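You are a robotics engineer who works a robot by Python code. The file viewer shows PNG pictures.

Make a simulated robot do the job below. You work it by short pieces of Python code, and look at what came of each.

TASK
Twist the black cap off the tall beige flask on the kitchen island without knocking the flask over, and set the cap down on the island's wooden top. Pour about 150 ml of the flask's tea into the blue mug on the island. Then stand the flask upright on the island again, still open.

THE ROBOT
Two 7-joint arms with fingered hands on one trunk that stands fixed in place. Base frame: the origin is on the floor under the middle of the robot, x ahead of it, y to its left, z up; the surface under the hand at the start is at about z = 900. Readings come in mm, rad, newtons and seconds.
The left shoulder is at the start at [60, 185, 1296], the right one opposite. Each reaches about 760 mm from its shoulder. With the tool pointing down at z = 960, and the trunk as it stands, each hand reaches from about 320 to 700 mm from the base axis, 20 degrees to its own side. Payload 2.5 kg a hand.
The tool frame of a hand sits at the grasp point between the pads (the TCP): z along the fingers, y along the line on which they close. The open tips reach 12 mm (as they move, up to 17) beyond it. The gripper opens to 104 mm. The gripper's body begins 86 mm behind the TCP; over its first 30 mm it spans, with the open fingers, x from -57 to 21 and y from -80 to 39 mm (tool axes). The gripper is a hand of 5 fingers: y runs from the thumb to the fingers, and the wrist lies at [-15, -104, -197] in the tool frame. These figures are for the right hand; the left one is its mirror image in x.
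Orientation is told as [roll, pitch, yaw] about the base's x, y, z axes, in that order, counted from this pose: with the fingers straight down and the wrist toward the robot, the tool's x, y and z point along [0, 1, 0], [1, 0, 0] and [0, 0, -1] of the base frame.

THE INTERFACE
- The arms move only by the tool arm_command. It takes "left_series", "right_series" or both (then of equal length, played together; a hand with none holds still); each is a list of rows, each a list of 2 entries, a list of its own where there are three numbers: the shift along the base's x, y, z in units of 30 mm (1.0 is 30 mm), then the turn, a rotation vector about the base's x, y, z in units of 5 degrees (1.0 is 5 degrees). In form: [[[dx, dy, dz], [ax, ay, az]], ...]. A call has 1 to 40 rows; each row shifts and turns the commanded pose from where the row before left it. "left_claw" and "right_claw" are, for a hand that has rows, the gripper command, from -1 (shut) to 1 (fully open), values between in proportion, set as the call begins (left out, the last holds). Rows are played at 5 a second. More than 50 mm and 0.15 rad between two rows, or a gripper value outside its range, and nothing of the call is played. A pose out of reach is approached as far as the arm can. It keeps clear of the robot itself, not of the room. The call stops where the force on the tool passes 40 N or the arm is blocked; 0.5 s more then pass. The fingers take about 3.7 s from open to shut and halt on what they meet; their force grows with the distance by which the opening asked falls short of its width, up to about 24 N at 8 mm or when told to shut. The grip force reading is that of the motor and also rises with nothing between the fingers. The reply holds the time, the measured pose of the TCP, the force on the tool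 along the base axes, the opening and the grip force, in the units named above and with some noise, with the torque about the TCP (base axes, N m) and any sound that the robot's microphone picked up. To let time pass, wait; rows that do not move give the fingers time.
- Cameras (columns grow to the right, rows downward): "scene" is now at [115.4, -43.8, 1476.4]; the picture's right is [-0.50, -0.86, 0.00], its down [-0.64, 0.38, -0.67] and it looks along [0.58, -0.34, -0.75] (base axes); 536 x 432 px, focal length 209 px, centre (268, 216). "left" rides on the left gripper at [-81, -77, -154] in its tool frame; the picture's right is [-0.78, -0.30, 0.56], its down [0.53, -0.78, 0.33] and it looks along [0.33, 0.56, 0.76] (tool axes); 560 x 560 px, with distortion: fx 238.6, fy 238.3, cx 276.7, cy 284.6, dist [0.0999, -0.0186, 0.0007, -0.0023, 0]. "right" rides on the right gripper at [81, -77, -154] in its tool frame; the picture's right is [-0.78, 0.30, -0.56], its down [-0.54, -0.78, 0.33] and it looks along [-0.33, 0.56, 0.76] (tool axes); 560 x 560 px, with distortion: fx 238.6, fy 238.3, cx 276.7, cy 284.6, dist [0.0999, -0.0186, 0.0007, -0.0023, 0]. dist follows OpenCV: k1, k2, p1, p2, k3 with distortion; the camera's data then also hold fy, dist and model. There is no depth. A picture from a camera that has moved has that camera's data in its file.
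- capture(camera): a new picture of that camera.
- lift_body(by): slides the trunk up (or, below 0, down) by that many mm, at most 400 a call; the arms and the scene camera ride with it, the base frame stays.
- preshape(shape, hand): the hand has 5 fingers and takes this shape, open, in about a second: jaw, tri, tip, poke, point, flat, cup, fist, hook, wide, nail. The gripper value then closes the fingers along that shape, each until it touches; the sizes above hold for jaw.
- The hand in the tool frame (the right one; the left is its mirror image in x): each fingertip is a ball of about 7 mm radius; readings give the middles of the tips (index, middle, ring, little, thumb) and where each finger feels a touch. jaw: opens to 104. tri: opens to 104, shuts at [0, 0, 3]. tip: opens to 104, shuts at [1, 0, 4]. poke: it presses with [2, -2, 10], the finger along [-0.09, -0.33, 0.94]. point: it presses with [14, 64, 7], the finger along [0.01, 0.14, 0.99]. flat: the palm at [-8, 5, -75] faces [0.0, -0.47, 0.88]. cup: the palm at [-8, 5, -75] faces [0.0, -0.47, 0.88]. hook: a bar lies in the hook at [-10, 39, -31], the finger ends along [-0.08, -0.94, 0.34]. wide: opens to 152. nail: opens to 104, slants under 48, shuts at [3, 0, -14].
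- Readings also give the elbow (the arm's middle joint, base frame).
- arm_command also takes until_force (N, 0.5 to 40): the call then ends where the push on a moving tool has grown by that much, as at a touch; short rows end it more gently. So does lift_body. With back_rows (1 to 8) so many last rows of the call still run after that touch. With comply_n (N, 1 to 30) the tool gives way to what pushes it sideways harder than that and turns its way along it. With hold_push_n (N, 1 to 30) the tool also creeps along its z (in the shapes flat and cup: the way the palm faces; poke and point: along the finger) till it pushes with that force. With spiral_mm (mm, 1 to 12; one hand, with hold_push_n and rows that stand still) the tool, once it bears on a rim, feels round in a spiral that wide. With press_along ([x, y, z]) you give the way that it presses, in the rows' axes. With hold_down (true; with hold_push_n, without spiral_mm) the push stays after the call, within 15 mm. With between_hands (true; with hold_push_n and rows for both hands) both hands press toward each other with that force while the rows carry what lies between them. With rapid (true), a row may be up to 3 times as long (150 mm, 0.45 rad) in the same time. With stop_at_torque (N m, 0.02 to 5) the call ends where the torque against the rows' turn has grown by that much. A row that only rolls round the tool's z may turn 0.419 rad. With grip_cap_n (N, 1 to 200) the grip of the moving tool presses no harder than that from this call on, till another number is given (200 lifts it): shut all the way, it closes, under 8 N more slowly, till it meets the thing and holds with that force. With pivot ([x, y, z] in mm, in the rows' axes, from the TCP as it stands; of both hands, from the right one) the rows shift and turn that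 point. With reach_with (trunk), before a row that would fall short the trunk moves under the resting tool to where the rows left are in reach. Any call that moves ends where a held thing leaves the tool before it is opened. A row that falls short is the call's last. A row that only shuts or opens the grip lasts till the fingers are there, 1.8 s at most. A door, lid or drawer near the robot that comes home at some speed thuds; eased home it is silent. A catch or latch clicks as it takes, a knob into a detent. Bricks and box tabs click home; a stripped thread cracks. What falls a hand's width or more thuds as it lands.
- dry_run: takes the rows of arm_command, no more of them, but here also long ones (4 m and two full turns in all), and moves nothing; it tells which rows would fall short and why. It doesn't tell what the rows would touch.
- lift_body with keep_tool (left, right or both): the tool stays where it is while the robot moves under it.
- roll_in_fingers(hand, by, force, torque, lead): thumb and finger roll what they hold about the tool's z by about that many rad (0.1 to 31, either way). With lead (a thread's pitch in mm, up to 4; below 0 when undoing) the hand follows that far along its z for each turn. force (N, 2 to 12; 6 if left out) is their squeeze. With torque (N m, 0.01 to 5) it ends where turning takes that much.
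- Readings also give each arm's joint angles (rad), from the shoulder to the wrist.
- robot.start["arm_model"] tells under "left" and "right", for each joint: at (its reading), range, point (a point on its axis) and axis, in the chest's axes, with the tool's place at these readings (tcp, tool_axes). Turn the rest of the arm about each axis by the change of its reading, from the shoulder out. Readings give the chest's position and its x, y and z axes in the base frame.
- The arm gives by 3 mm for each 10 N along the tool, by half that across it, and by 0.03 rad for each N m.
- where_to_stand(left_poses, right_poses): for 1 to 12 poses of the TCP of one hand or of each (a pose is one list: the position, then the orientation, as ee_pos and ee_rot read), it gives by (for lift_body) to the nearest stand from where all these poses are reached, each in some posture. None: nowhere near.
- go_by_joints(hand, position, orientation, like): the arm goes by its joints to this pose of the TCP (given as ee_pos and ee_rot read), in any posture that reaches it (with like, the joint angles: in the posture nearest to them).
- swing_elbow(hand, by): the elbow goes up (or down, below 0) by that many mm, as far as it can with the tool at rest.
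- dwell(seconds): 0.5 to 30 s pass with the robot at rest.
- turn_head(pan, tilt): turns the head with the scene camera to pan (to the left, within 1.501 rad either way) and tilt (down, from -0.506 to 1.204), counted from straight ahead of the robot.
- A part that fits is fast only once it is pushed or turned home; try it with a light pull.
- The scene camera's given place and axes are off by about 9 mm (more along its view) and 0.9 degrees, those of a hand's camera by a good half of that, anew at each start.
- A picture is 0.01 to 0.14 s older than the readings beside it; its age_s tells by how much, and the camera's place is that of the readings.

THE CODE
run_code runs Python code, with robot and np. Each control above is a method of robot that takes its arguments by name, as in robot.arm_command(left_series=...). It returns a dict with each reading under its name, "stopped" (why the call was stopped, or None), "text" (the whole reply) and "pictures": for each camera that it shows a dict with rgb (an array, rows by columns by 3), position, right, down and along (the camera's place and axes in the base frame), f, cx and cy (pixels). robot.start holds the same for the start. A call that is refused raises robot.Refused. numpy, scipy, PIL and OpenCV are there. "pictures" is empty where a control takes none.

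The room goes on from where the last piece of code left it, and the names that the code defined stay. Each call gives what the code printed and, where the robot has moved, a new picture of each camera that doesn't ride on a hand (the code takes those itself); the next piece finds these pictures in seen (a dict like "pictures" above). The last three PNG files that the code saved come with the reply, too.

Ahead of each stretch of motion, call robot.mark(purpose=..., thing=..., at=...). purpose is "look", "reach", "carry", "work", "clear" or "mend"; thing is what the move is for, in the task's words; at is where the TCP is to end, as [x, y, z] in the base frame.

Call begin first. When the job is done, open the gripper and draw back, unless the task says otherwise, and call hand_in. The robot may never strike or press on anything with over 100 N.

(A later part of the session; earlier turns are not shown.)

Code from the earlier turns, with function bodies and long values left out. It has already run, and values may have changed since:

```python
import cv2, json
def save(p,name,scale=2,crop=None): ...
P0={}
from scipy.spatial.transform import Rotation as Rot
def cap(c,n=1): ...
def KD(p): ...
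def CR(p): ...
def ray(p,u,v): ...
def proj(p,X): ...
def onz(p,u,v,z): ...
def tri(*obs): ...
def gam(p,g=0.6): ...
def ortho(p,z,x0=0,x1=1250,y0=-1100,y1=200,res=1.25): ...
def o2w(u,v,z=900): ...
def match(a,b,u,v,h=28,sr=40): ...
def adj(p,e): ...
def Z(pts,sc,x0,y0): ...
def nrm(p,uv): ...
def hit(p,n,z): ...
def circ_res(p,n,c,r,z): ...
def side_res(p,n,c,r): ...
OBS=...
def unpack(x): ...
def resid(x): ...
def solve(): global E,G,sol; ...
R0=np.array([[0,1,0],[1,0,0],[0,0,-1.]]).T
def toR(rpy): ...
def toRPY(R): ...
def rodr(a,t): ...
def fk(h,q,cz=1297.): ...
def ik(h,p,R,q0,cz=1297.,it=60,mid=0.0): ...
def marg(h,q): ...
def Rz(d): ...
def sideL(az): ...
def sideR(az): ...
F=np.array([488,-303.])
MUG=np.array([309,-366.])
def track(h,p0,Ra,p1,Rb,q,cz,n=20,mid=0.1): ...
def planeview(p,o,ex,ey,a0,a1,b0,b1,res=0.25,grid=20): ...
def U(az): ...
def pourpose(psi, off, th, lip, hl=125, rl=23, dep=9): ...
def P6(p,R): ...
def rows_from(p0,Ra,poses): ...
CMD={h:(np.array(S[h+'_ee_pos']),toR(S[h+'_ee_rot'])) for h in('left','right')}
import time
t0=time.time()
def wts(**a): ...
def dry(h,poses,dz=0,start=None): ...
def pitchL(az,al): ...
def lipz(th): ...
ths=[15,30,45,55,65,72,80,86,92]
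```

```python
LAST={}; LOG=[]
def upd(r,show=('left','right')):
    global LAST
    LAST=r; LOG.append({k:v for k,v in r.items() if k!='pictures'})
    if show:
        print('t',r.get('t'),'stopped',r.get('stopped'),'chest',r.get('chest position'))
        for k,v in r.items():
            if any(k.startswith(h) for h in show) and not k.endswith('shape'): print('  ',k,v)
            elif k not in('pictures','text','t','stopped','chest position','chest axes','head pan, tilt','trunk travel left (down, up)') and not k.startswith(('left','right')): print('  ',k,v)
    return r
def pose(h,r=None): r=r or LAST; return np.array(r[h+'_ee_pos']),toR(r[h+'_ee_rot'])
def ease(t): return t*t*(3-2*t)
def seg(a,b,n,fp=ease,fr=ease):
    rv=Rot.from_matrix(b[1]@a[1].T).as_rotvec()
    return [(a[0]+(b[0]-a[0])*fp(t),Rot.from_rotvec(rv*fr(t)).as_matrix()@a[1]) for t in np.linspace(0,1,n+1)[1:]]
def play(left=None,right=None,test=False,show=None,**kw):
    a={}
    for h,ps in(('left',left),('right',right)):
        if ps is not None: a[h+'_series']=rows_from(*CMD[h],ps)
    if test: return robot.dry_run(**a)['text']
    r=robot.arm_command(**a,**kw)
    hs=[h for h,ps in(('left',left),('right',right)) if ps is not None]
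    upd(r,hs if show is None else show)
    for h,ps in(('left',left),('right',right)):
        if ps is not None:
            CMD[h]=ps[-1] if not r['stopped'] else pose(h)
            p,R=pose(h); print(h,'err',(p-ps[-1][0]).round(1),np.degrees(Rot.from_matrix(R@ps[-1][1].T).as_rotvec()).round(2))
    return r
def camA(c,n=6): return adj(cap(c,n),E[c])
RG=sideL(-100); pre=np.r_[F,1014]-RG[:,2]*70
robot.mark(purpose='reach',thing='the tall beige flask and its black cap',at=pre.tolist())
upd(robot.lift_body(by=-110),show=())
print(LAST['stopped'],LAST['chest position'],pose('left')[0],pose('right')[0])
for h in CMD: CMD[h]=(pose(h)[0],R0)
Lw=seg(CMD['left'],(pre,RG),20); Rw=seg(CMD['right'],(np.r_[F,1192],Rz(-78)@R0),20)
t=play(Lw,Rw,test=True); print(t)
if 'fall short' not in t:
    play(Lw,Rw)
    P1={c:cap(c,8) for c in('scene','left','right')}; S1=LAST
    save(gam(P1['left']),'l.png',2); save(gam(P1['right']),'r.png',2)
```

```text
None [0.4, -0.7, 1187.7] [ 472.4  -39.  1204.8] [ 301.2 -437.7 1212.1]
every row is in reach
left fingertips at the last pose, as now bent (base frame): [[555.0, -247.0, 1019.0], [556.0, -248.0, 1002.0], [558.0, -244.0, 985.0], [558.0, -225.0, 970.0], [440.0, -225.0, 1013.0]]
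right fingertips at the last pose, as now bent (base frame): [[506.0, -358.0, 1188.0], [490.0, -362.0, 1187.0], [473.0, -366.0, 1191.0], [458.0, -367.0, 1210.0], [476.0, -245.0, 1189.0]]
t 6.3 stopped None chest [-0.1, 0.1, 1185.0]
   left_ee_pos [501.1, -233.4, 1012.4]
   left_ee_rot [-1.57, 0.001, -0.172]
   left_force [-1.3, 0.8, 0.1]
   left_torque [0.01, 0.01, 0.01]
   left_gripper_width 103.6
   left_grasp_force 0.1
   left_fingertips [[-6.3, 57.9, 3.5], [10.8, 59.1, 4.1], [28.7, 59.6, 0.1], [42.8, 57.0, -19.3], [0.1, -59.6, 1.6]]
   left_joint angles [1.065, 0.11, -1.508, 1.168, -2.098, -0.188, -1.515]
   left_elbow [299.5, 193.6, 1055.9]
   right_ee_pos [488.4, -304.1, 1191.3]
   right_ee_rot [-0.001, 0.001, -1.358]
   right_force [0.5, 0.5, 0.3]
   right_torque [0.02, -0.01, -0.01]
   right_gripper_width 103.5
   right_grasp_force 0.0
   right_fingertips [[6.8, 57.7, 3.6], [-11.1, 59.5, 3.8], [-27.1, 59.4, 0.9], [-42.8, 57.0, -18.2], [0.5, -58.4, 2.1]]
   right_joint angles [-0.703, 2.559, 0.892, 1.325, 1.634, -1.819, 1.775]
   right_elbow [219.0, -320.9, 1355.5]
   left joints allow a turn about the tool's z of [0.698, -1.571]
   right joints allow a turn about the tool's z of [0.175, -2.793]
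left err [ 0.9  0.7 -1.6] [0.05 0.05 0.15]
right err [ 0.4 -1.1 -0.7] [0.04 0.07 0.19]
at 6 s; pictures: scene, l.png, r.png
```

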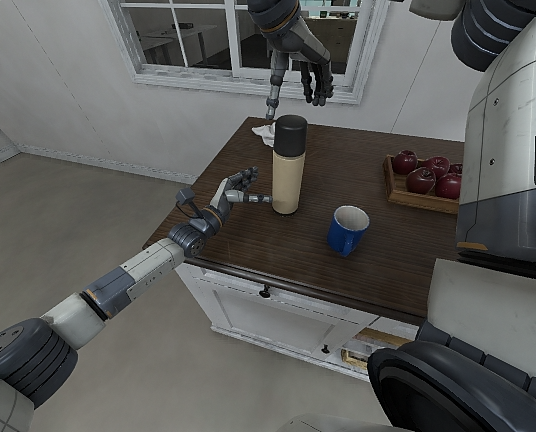

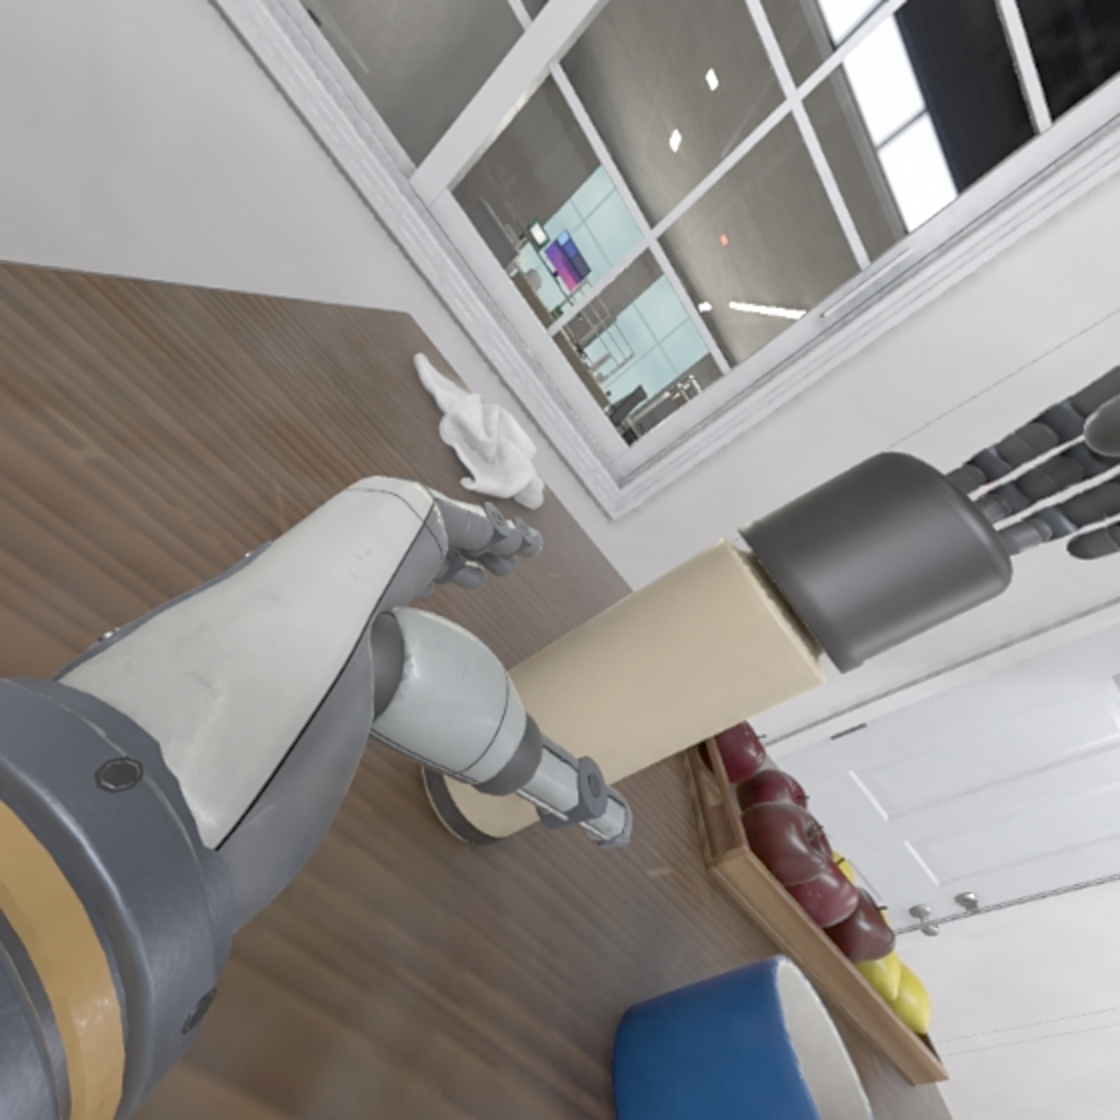

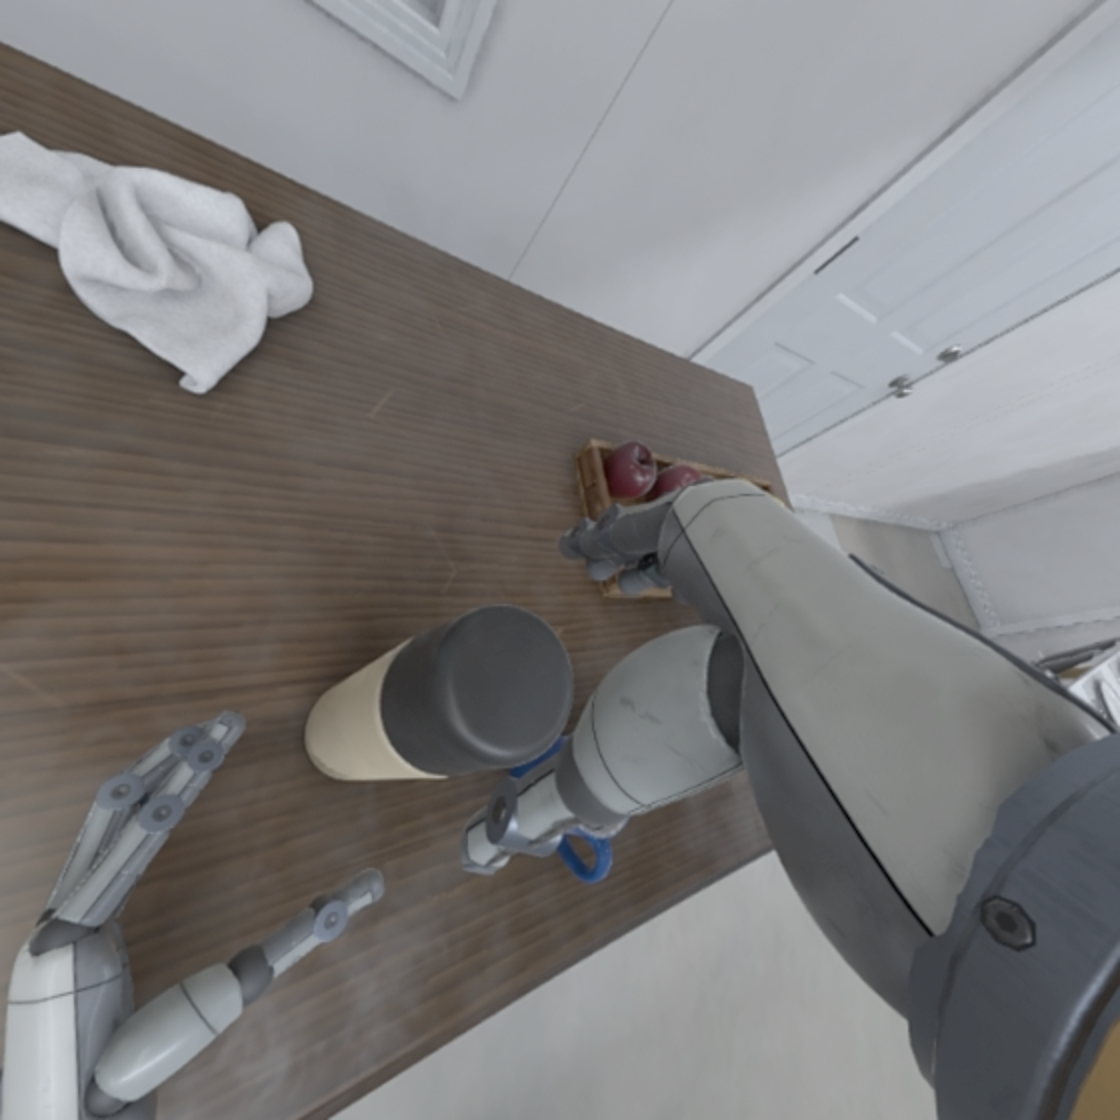

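```python
s1,l1,r1=P1['scene'],P1['left'],P1['right']
def orthoH(p,c,z):
    g=cv2.cvtColor(ortho(adj(p,E[c]),z),cv2.COLOR_RGB2GRAY).astype(np.float32); rgb=ortho(adj(p,E[c]),z).astype(float)
    wood=(rgb[...,0]-rgb[...,2]>8)&(g<185)&(g>40)
    return cv2.GaussianBlur(g,(0,0),1.8)-cv2.GaussianBlur(g,(0,0),8),wood
def automatch(ca,pa,cb,pb,h=26,sr=10,th=0.8):
    z=G['zt']; (A,wa),(B,wb)=orthoH(pa,ca,z),orthoH(pb,cb,z); out=[]
    for u in range(100,900,50):
        for v in range(150,950,50):
            if wa[v-h-8:v+h+8,u-h-8:u+h+8].mean()<.995 or wb[v-h-8:v+h+8,u-h-8:u+h+8].mean()<.995: continue
            m=cv2.matchTemplate(B[v-h-sr:v+h+sr,u-h-sr:u+h+sr],A[v-h:v+h,u-h:u+h],cv2.TM_CCOEFF_NORMED); _,mx,_,(i,j)=cv2.minMaxLoc(m)
            if mx<th or min(i,j)<2 or max(i,j)>2*sr-2: continue
            yy,xx=np.mgrid[-1:2,-1:2]; Am=np.c_[np.ones(9),xx.ravel(),yy.ravel(),xx.ravel()**2,(xx*yy).ravel(),yy.ravel()**2]
            k=np.linalg.lstsq(Am,m[j-1:j+2,i-1:i+2].ravel(),rcond=None)[0]; d=np.linalg.solve([[2*k[3],k[4]],[k[4],2*k[5]]],-k[1:3])
            if np.abs(d).max()>1.5: continue
            out.append(((ca,pa),nrm(pa,proj(adj(pa,E[ca]),o2w(u,v,z))),(cb,pb),nrm(pb,proj(adj(pb,E[cb]),o2w(u+i-sr+d[0],v+j-sr+d[1],z)))))
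    print(ca,cb,len(out)); return out
M=automatch('right',r1,'right',P0['right'])+automatch('right',r1,'left',P0['left'])+automatch('right',P0['right'],'left',P0['left'])+automatch('right',P0['right'],'scene',s1)+automatch('right',P0['right'],'scene',P0['scene'])+automatch('right',P0['right'],'left',l1)
solve()
L1=adj(l1,E['left']); R1=adj(r1,E['right'])
Fc=np.array([G['fx'],G['fy'],0]); v=Fc-L1['position']; v[2]=0; v/=np.linalg.norm(v); ex=np.cross(v,[0,0,1.])
save(planeview(L1,Fc,ex,np.array([0,0,-1.]),-100,100,-1200,-860,res=1/3,grid=10),'a.png',1)
save(gam(r1),'b.png',7,(145,295,295,400))
save(np.hstack([gam(l1)[215:355,350:515],gam(l1)[320:460,190:355]]),'c.png',5)
```

```text
right right 20
right left 4
right left 10
right scene 15
right scene 30
right left 3
{'scene': array([-0.273,  1.514, 11.265, -0.058,  0.891,  0.691]), 'left': array([-0.096,  1.238, -8.51 , -0.138, -0.479,  0.053]), 'right': array([ 3.74 , -1.329,  1.084,  0.443, -0.211,  0.158])}
{'zt': (899.7, 1.8), 'fx': (486.9, 0.7), 'fy': (-305.4, 0.7), 'fr': (38.4, 0.4), 'zb': (9.1, 2.1), 'cbr': (37.4, 0.7), 'cbz': (1098.5, 2.1), 'ctr': (33.8, 0.7), 'ctz': (1158.0, 1.7), 'mx': (308.3, 1.0), 'my': (-368.8, 0.8), 'mr': (37.9, 0.3), 'mz': (994.6, 2.2), 'flr': (33.9, 0.7), 'flz': (7.9, 2.2), 'mor': (38.7, 0.8)}
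rms 0.4369518053291257 3.0674374967342786
at 6 s; pictures: a.png, b.png, c.png
```

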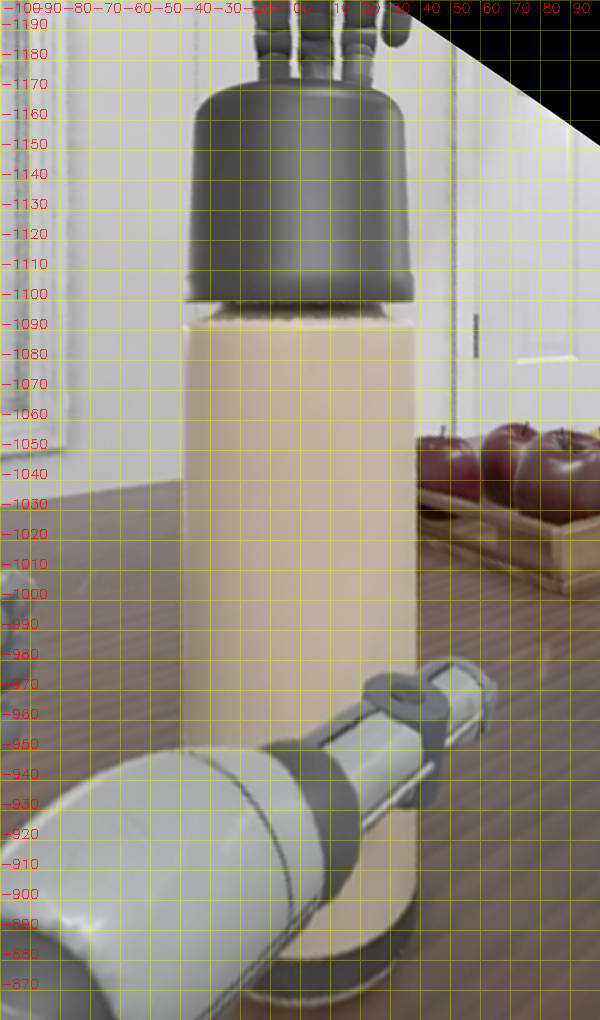

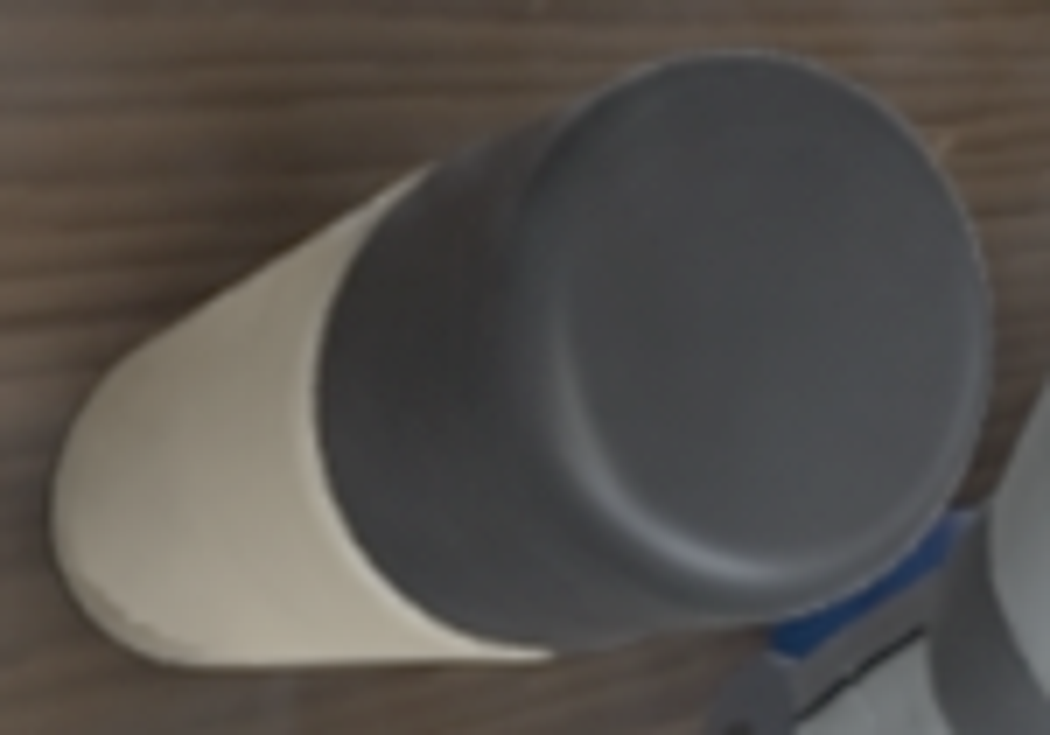

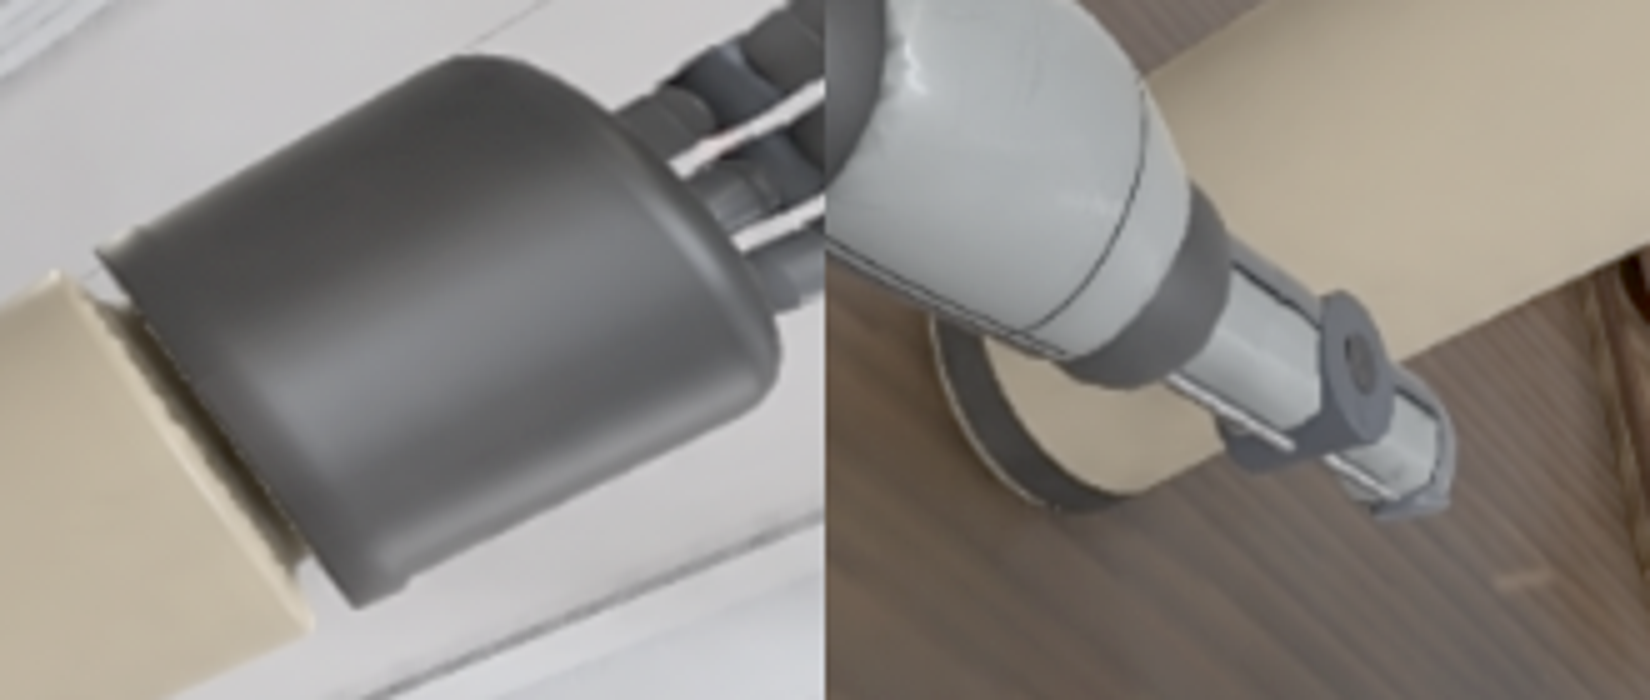

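```python
OBS+=[('right',r1,'capb',Z([(400,200),(345,280),(316,400),(335,510),(400,597),(480,640)],7,145,295)),
('right',r1,'capt',Z([(620,78),(730,48),(850,85),(945,185),(992,340),(965,480),(890,575),(790,618)],7,145,295)),
('right',r1,'side',Z([(400,182),(280,255),(160,333),(220,667),(350,664),(480,660)],7,145,295)),
('right',r1,'base',Z([(90,400),(52,500),(70,580),(130,645)],7,145,295)),
('left',l1,'side',np.r_[Z([(20,293),(280,645),(180,692)],5,350,215),Z([(1170-825,60),(1250-825,10),(1170-825,482),(1450-825,340),(1620-825,256)],5,190,320)])]
solve()
F=np.array([G['fx'],G['fy']]); MUG=np.array([G['mx'],G['my']])
pG=np.r_[F,1014]+RG[:,2]*10
RC=Rz(-78)@R0; pC=np.r_[F,1146]+RC[:,0]*1.5
robot.mark(purpose='reach',thing='the tall beige flask and its black cap',at=pG.tolist())
Lw=seg(CMD['left'],(pG,RG),9); Rw=seg(CMD['right'],(pC,RC),9)
t=play(Lw,Rw,test=True); print(t)
if 'fall short' not in t and np.linalg.norm(F-[487,-305.4])<3:
    r_=play(Lw,Rw,right_claw=0.8)
    if not r_['stopped']:
        play([CMD['left']]*6,left_claw=-1,show=('left','right'))
    P2={c:cap(c,6) for c in('scene','left','right')}
    save(gam(P2['left']),'l.png',2); save(gam(P2['right']),'r.png',2); save(gam(P2['scene']),'s.png',6,(215,70,375,230))
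```

```text
{'scene': array([-0.777,  0.688, 14.495, -0.098,  0.824,  0.698]), 'left': array([ 0.79 ,  2.203, -7.229, -0.262, -0.552,  0.163]), 'right': array([ 1.959, -3.704,  2.921,  0.55 , -0.349,  0.245])}
{'zt': (901.1, 1.6), 'fx': (486.6, 0.5), 'fy': (-305.2, 0.6), 'fr': (38.2, 0.2), 'zb': (11.3, 1.6), 'cbr': (37.4, 0.5), 'cbz': (1100.1, 1.6), 'ctr': (34.6, 0.4), 'ctz': (1158.0, 1.3), 'mx': (309.7, 0.9), 'my': (-368.5, 0.7), 'mr': (37.7, 0.3), 'mz': (996.0, 2.0), 'flr': (33.7, 0.7), 'flz': (8.4, 2.2), 'mor': (38.4, 0.8)}
rms 0.5122313569721083 4.153096085011904
every row is in reach
left fingertips at the last pose, as now bent (base frame): [[540.0, -328.0, 1019.0], [541.0, -329.0, 1002.0], [543.0, -325.0, 985.0], [543.0, -306.0, 970.0], [425.0, -306.0, 1013.0]]
right fingertips at the last pose, as now bent (base frame): [[506.0, -360.0, 1142.0], [490.0, -364.0, 1141.0], [473.0, -368.0, 1145.0], [458.0, -369.0, 1164.0], [476.0, -247.0, 1143.0]]
t 8.4 stopped None chest [-0.1, 0.1, 1185.0]
   left_ee_pos [484.7, -314.5, 1011.4]
   left_ee_rot [-1.568, 0.001, -0.172]
   left_force [-0.2, 0.8, -0.5]
   left_torque [-0.02, 0.0, 0.0]
   left_gripper_width 103.6
   left_grasp_force 0.1
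   left_fingertips [[-6.3, 57.9, 3.5], [10.8, 59.1, 4.1], [28.7, 59.6, 0.1], [42.8, 57.0, -19.3], [0.1, -59.6, 1.6]]
   left_joint angles [1.025, -0.176, -1.456, 0.909, -2.103, -0.166, -1.593]
   left_elbow [284.0, 114.7, 1055.4]
   right_ee_pos [488.5, -304.4, 1144.9]
   right_ee_rot [-0.001, 0.0, -1.358]
   right_force [0.1, 0.3, -0.7]
   right_torque [-0.03, 0.0, 0.02]
   right_gripper_width 94.5
   right_grasp_force 0.0
   right_fingertips [[5.6, 53.4, 4.1], [-11.4, 54.1, 4.0], [-27.4, 54.6, -0.8], [-42.8, 54.3, -17.4], [-0.1, -53.8, 2.8]]
   right_joint angles [-0.747, 2.51, 0.857, 1.454, 1.609, -1.744, 1.887]
   right_elbow [222.4, -335.4, 1343.4]
   left joints allow a turn about the tool's z of [0.349, -1.396]
   right joints allow a turn about the tool's z of [0.349, -2.967]
left err [-0.2  0.5 -2.6] [0.17 0.03 0.15]
right err [ 0.4  0.5 -1.1] [-0.01  0.06  0.19]
t 11.4 stopped None chest [0.1, -0.0, 1185.0]
   left_ee_pos [484.6, -314.8, 1011.5]
   left_ee_rot [-1.566, -0.009, -0.175]
   left_force [2.6, -0.5, 0.1]
   left_mean force [1.31, -0.62, -0.14]
   left_torque [0.06, -0.31, -0.09]
   left_gripper_width 59.2
   left_grasp_force 24.1
   left_fingertips [[-6.3, 38.2, 3.4], [12.0, 37.8, 3.8], [28.3, 40.7, 0.3], [42.8, 40.2, -13.2], [-0.1, -40.2, 2.7]]
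   left_touch [[-6.0, 34.5, -0.8], [10.9, 34.0, 2.1], [28.0, 34.5, -2.4], [42.6, 36.1, -15.5], [0.6, -35.9, -0.3]]
   left_joint angles [1.028, -0.178, -1.464, 0.906, -2.107, -0.173, -1.59]
   left_elbow [285.6, 116.7, 1053.5]
   right_ee_pos [488.6, -304.4, 1144.8]
   right_ee_rot [0.0, 0.001, -1.358]
   right_force [-0.8, 0.5, -0.5]
   right_mean force [-0.07, -0.03, 0.02]
   right_torque [-0.02, 0.02, 0.0]
   right_gripper_width 94.5
   right_grasp_force 0.0
   right_fingertips [[5.6, 53.4, 4.1], [-11.4, 54.1, 4.0], [-27.4, 54.6, -0.8], [-42.8, 54.3, -17.4], [-0.1, -53.8, 2.8]]
   right_joint angles [-0.747, 2.51, 0.857, 1.454, 1.609, -1.744, 1.887]
   right_elbow [222.4, -335.4, 1343.4]
   left joints allow a turn about the tool's z of [0.349, -1.396]
left err [-0.3  0.2 -2.5] [ 0.18 -0.56 -0.03]
at 11 s; pictures: scene, l.png, r.png, s.png
```

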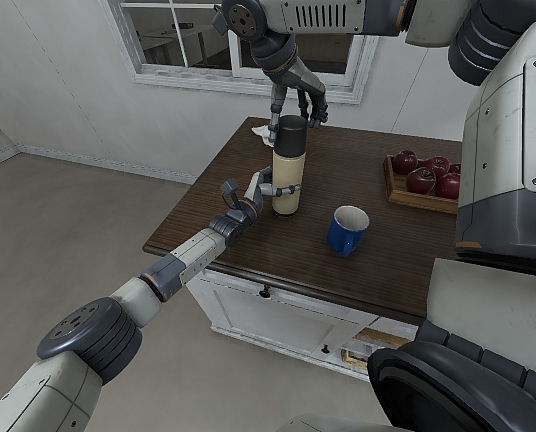

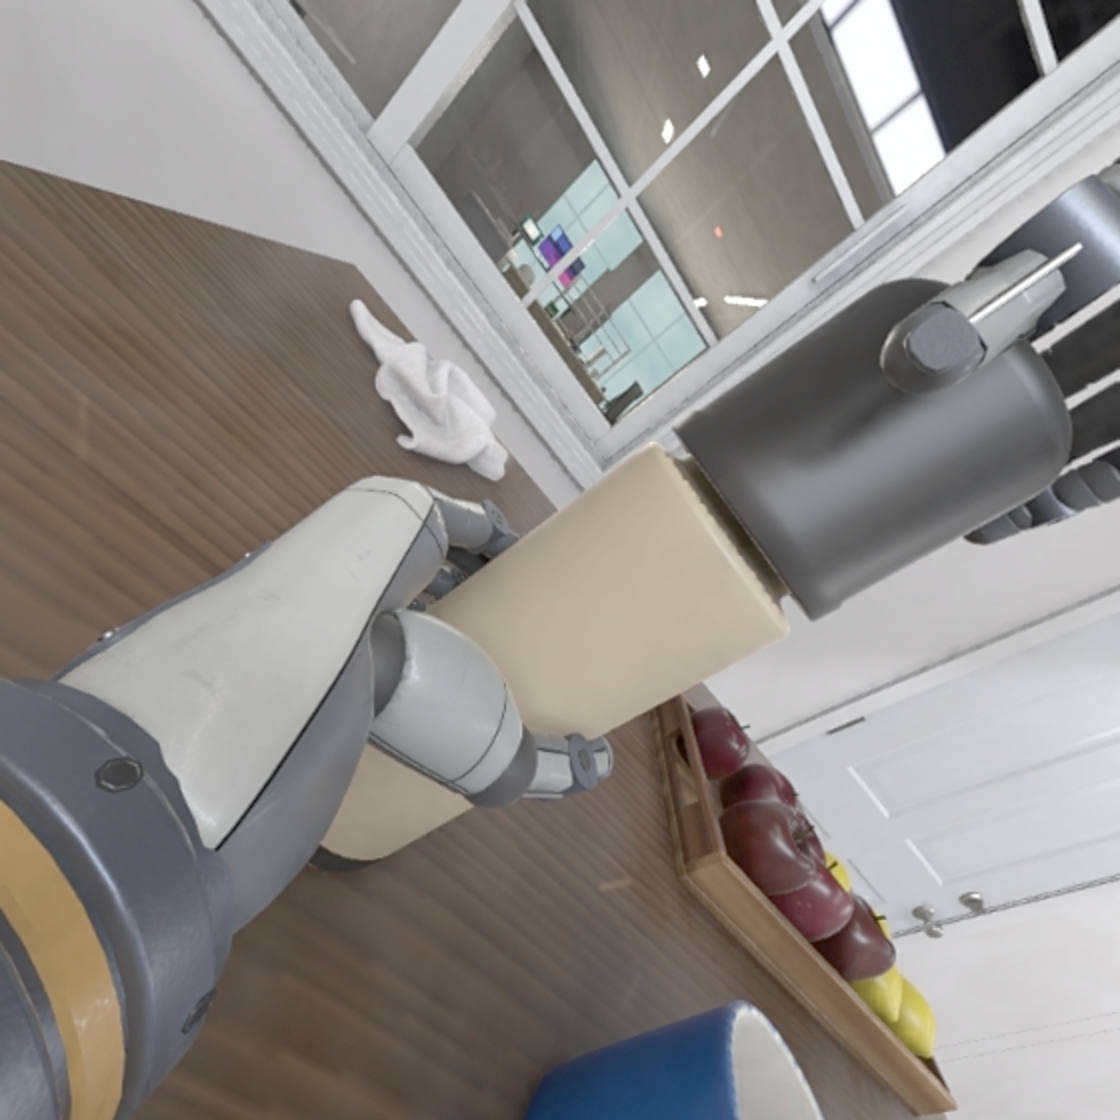

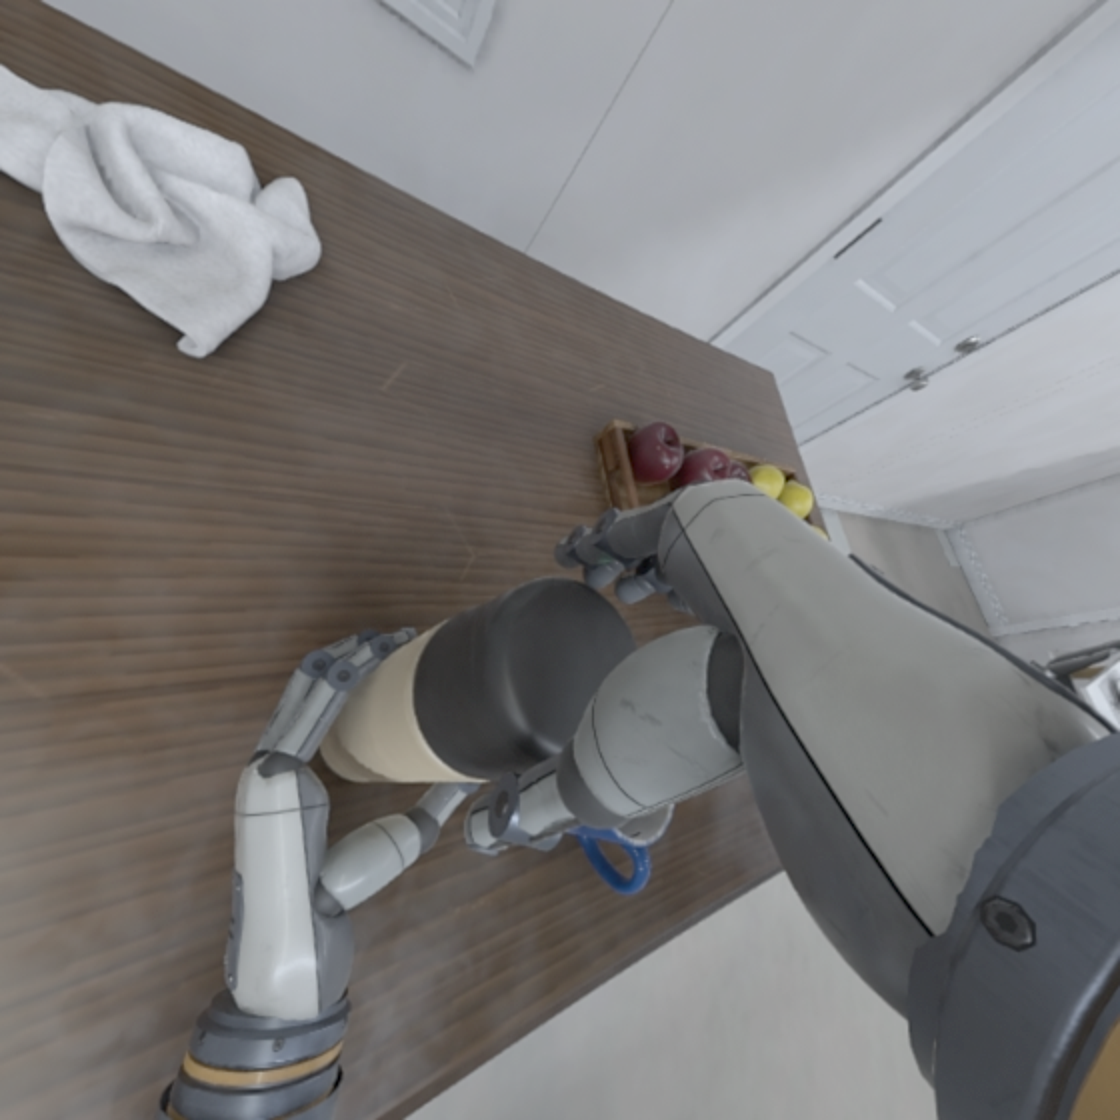

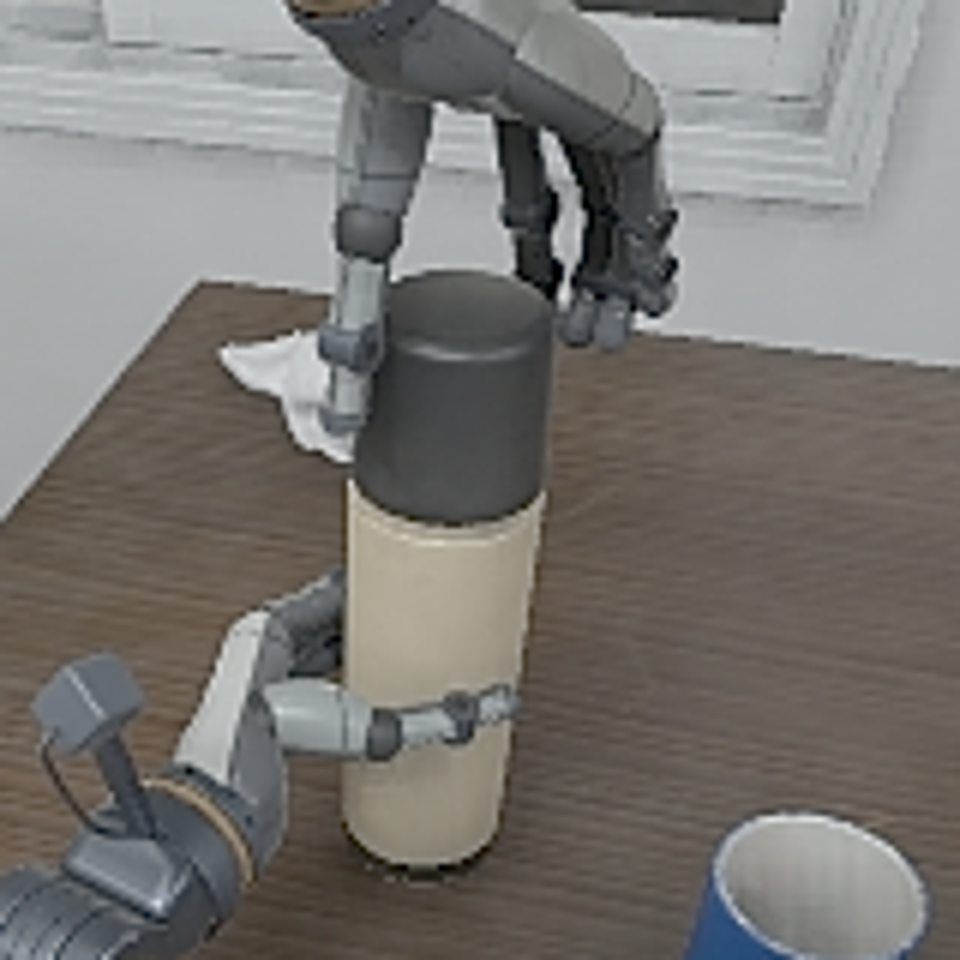

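```python
robot.mark(purpose='reach',thing='the black cap',at=pC.tolist())
play(right=[CMD['right']]*4,right_claw=-1,show=('left','right'))
def sideview(p,c=None,a=(-80,80,-1220,-1040),res=0.2):
    Fc=np.r_[F if c is None else c,0]; v=Fc-p['position']; v[2]=0; v/=np.linalg.norm(v); ex=np.cross(v,[0,0,1.])
    return planeview(p,Fc,ex,np.array([0,0,-1.]),*a,res=res,grid=10)
l3=camA('left'); r3=camA('right')
save(np.hstack([sideview(adj(P2['left'],E['left'])),sideview(l3)]),'a.png',1); save(gam(r3),'r.png',4,(100,220,380,480))
```

```text
t 13.8 stopped None chest [0.1, 0.1, 1185.0]
   left_ee_pos [484.6, -315.0, 1011.6]
   left_ee_rot [-1.567, -0.007, -0.173]
   left_force [0.8, -2.2, 0.2]
   left_mean force [1.89, -1.08, 0.09]
   left_torque [0.04, -0.26, -0.02]
   left_gripper_width 59.1
   left_grasp_force 24.0
   left_fingertips [[-6.3, 38.2, 3.4], [12.0, 37.8, 3.8], [28.3, 40.7, 0.3], [42.8, 40.2, -13.2], [-0.1, -40.2, 2.7]]
   left_touch [[-6.0, 35.3, -2.1], [11.4, 33.9, 2.0], [28.1, 35.1, -2.1], [42.8, 36.2, -16.2], [0.3, -36.1, -0.3]]
   left_joint angles [1.025, -0.18, -1.459, 0.906, -2.107, -0.171, -1.595]
   left_elbow [284.6, 117.1, 1053.3]
   right_ee_pos [488.6, -303.9, 1144.9]
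   right_ee_rot [0.0, 0.001, -1.356]
   right_force [0.3, 0.8, 0.4]
   right_mean force [0.25, 0.4, -0.06]
   right_torque [0.04, -0.04, 0.06]
   right_gripper_width 64.9
   right_grasp_force 24.2
   right_fingertips [[6.4, 39.4, 4.0], [-10.4, 38.7, 3.7], [-27.5, 32.8, -0.1], [-42.4, 34.3, -12.4], [-0.6, -41.2, 2.3]]
   right_touch [[5.1, 34.5, 3.7], [-11.8, 35.0, 3.8], None, None, [0.3, -36.9, 3.2]]
   right_joint angles [-0.747, 2.51, 0.859, 1.454, 1.609, -1.742, 1.885]
   right_elbow [222.4, -335.4, 1343.4]
   right joints allow a turn about the tool's z of [0.349, -2.967]
right err [ 0.5  1.  -1.1] [0.06 0.01 0.31]
at 14 s; pictures: scene, a.png, r.png
```

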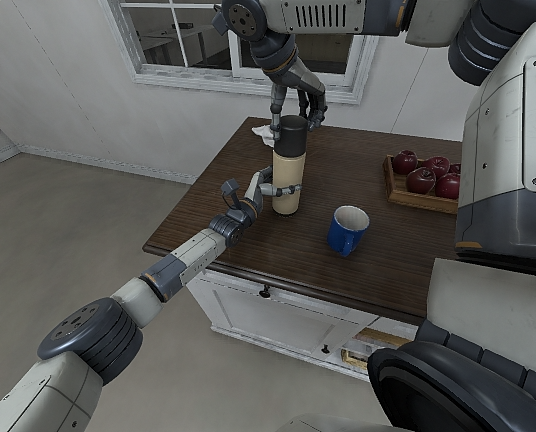

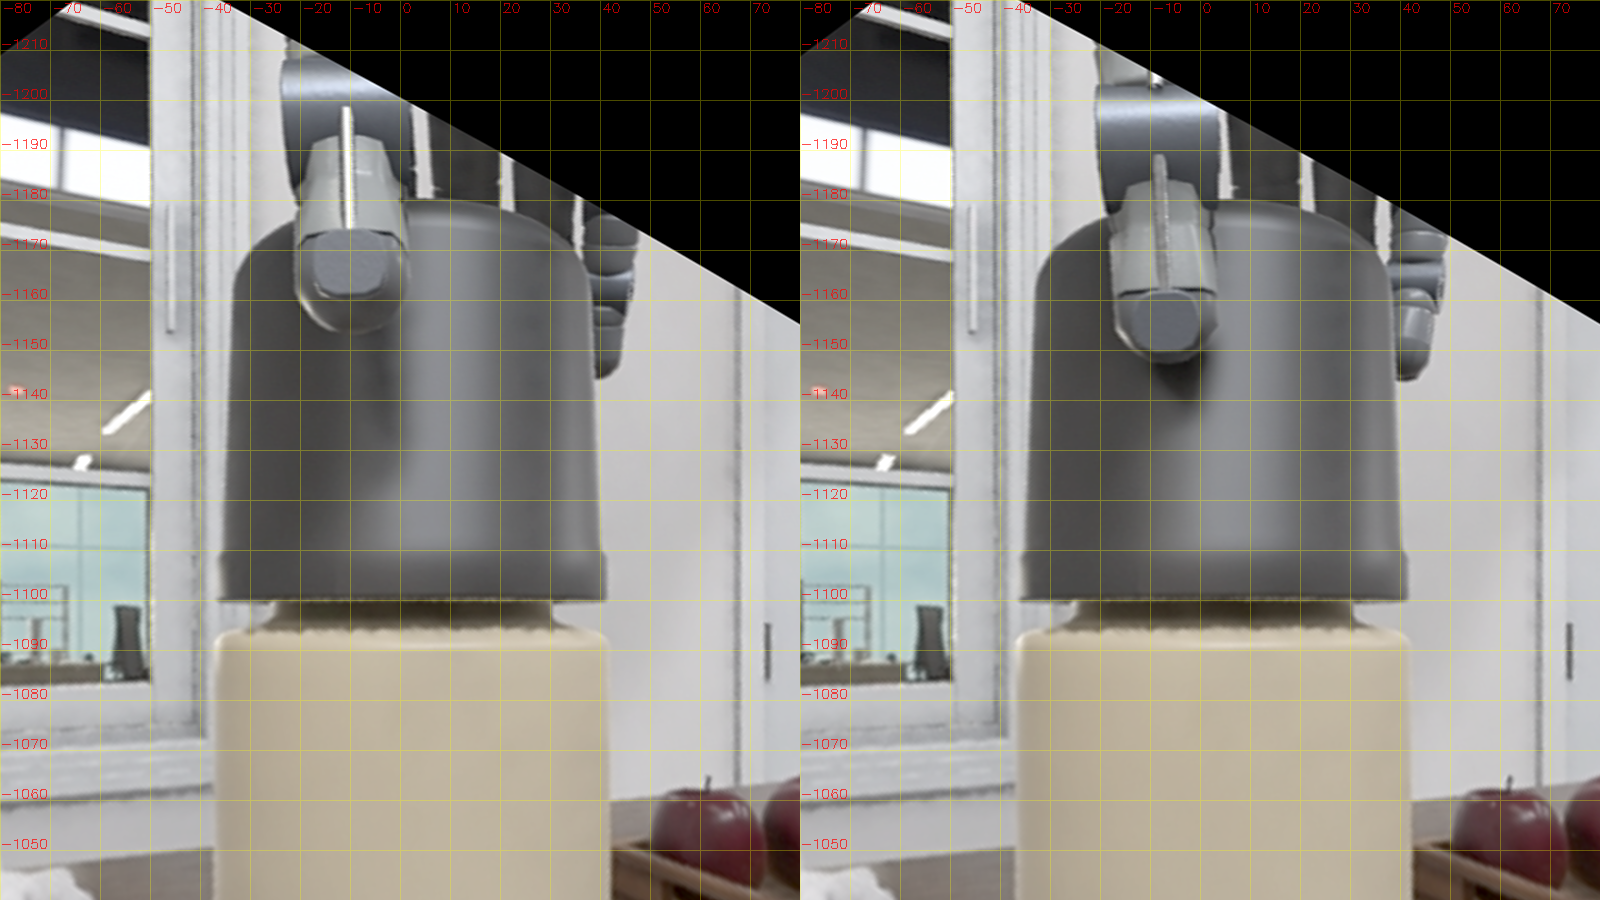

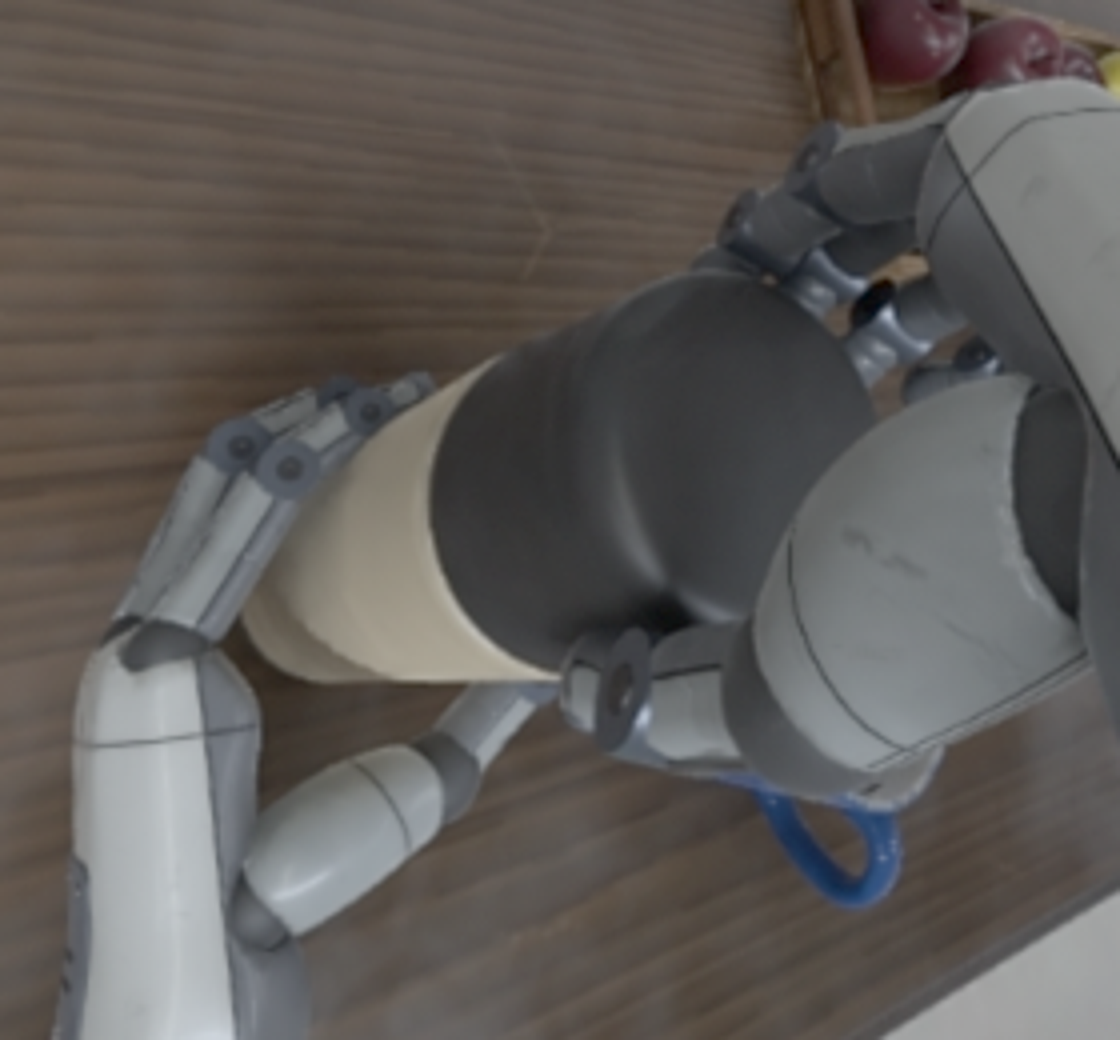

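```python
def cappose(yaw,z): R=Rz(yaw)@R0; return np.r_[F+[0.0,0.0],z]+R[:,0]*1.5,R
def twist(y0,y1,z0,z1,n): return [cappose(y0+(y1-y0)*ease(t),z0+(z1-z0)*ease(t)) for t in np.linspace(0,1,n+1)[1:]]
robot.mark(purpose='work',thing='twist the black cap off',at=cappose(-45,1146.3)[0].tolist())
play(right=twist(-78,-45,1146,1146.3,8),stop_at_torque=2.5,show=('left','right'))
l4=camA('left'); r4=camA('right')
save(np.hstack([sideview(l3),sideview(l4)]),'a.png',1); save(gam(r4),'r.png',4,(100,220,380,480))
```

```text
t 15.9 stopped None chest [0.1, -0.0, 1185.0]
   left_ee_pos [483.7, -315.8, 1012.8]
   left_ee_rot [-1.568, -0.003, -0.167]
   left_force [0.9, -4.9, -0.4]
   left_torque [0.05, -0.2, 0.16]
   left_gripper_width 58.2
   left_grasp_force 23.7
   left_fingertips [[-5.3, 37.3, 4.3], [12.0, 37.8, 3.8], [26.7, 39.5, 0.2], [41.5, 41.8, -13.1], [0.2, -39.1, 3.3]]
   left_touch [[-6.0, 34.3, 0.5], [11.1, 32.9, 2.3], [26.6, 34.9, -0.5], [42.7, 37.1, -12.6], [0.4, -35.7, -0.7]]
   left_joint angles [1.014, -0.188, -1.44, 0.901, -2.108, -0.161, -1.614]
   left_elbow [283.6, 114.8, 1049.4]
   right_ee_pos [488.2, -303.2, 1145.5]
   right_ee_rot [0.004, -0.001, -0.783]
   right_force [1.5, 3.1, 0.8]
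   right_torque [-0.05, -0.08, -0.11]
   right_gripper_width 64.3
   right_grasp_force 24.0
   right_fingertips [[7.9, 38.0, 4.2], [-10.0, 40.4, 4.5], [-27.7, 32.8, -0.3], [-42.4, 34.3, -12.4], [-4.9, -40.7, 3.6]]
   right_touch [[6.4, 34.1, 4.4], [-10.0, 34.4, 4.1], [-25.1, 28.9, -0.2], None, [-5.1, -37.2, 3.4]]
   right_joint angles [-0.644, 2.285, 0.873, 1.693, 1.487, -1.485, 1.438]
   right_elbow [184.1, -379.4, 1329.2]
   right joints allow a turn about the tool's z of [0.873, -2.443]
right err [ 0.5  0.9 -0.8] [ 0.12 -0.2   0.14]
at 16 s; pictures: scene, a.png, r.png
```

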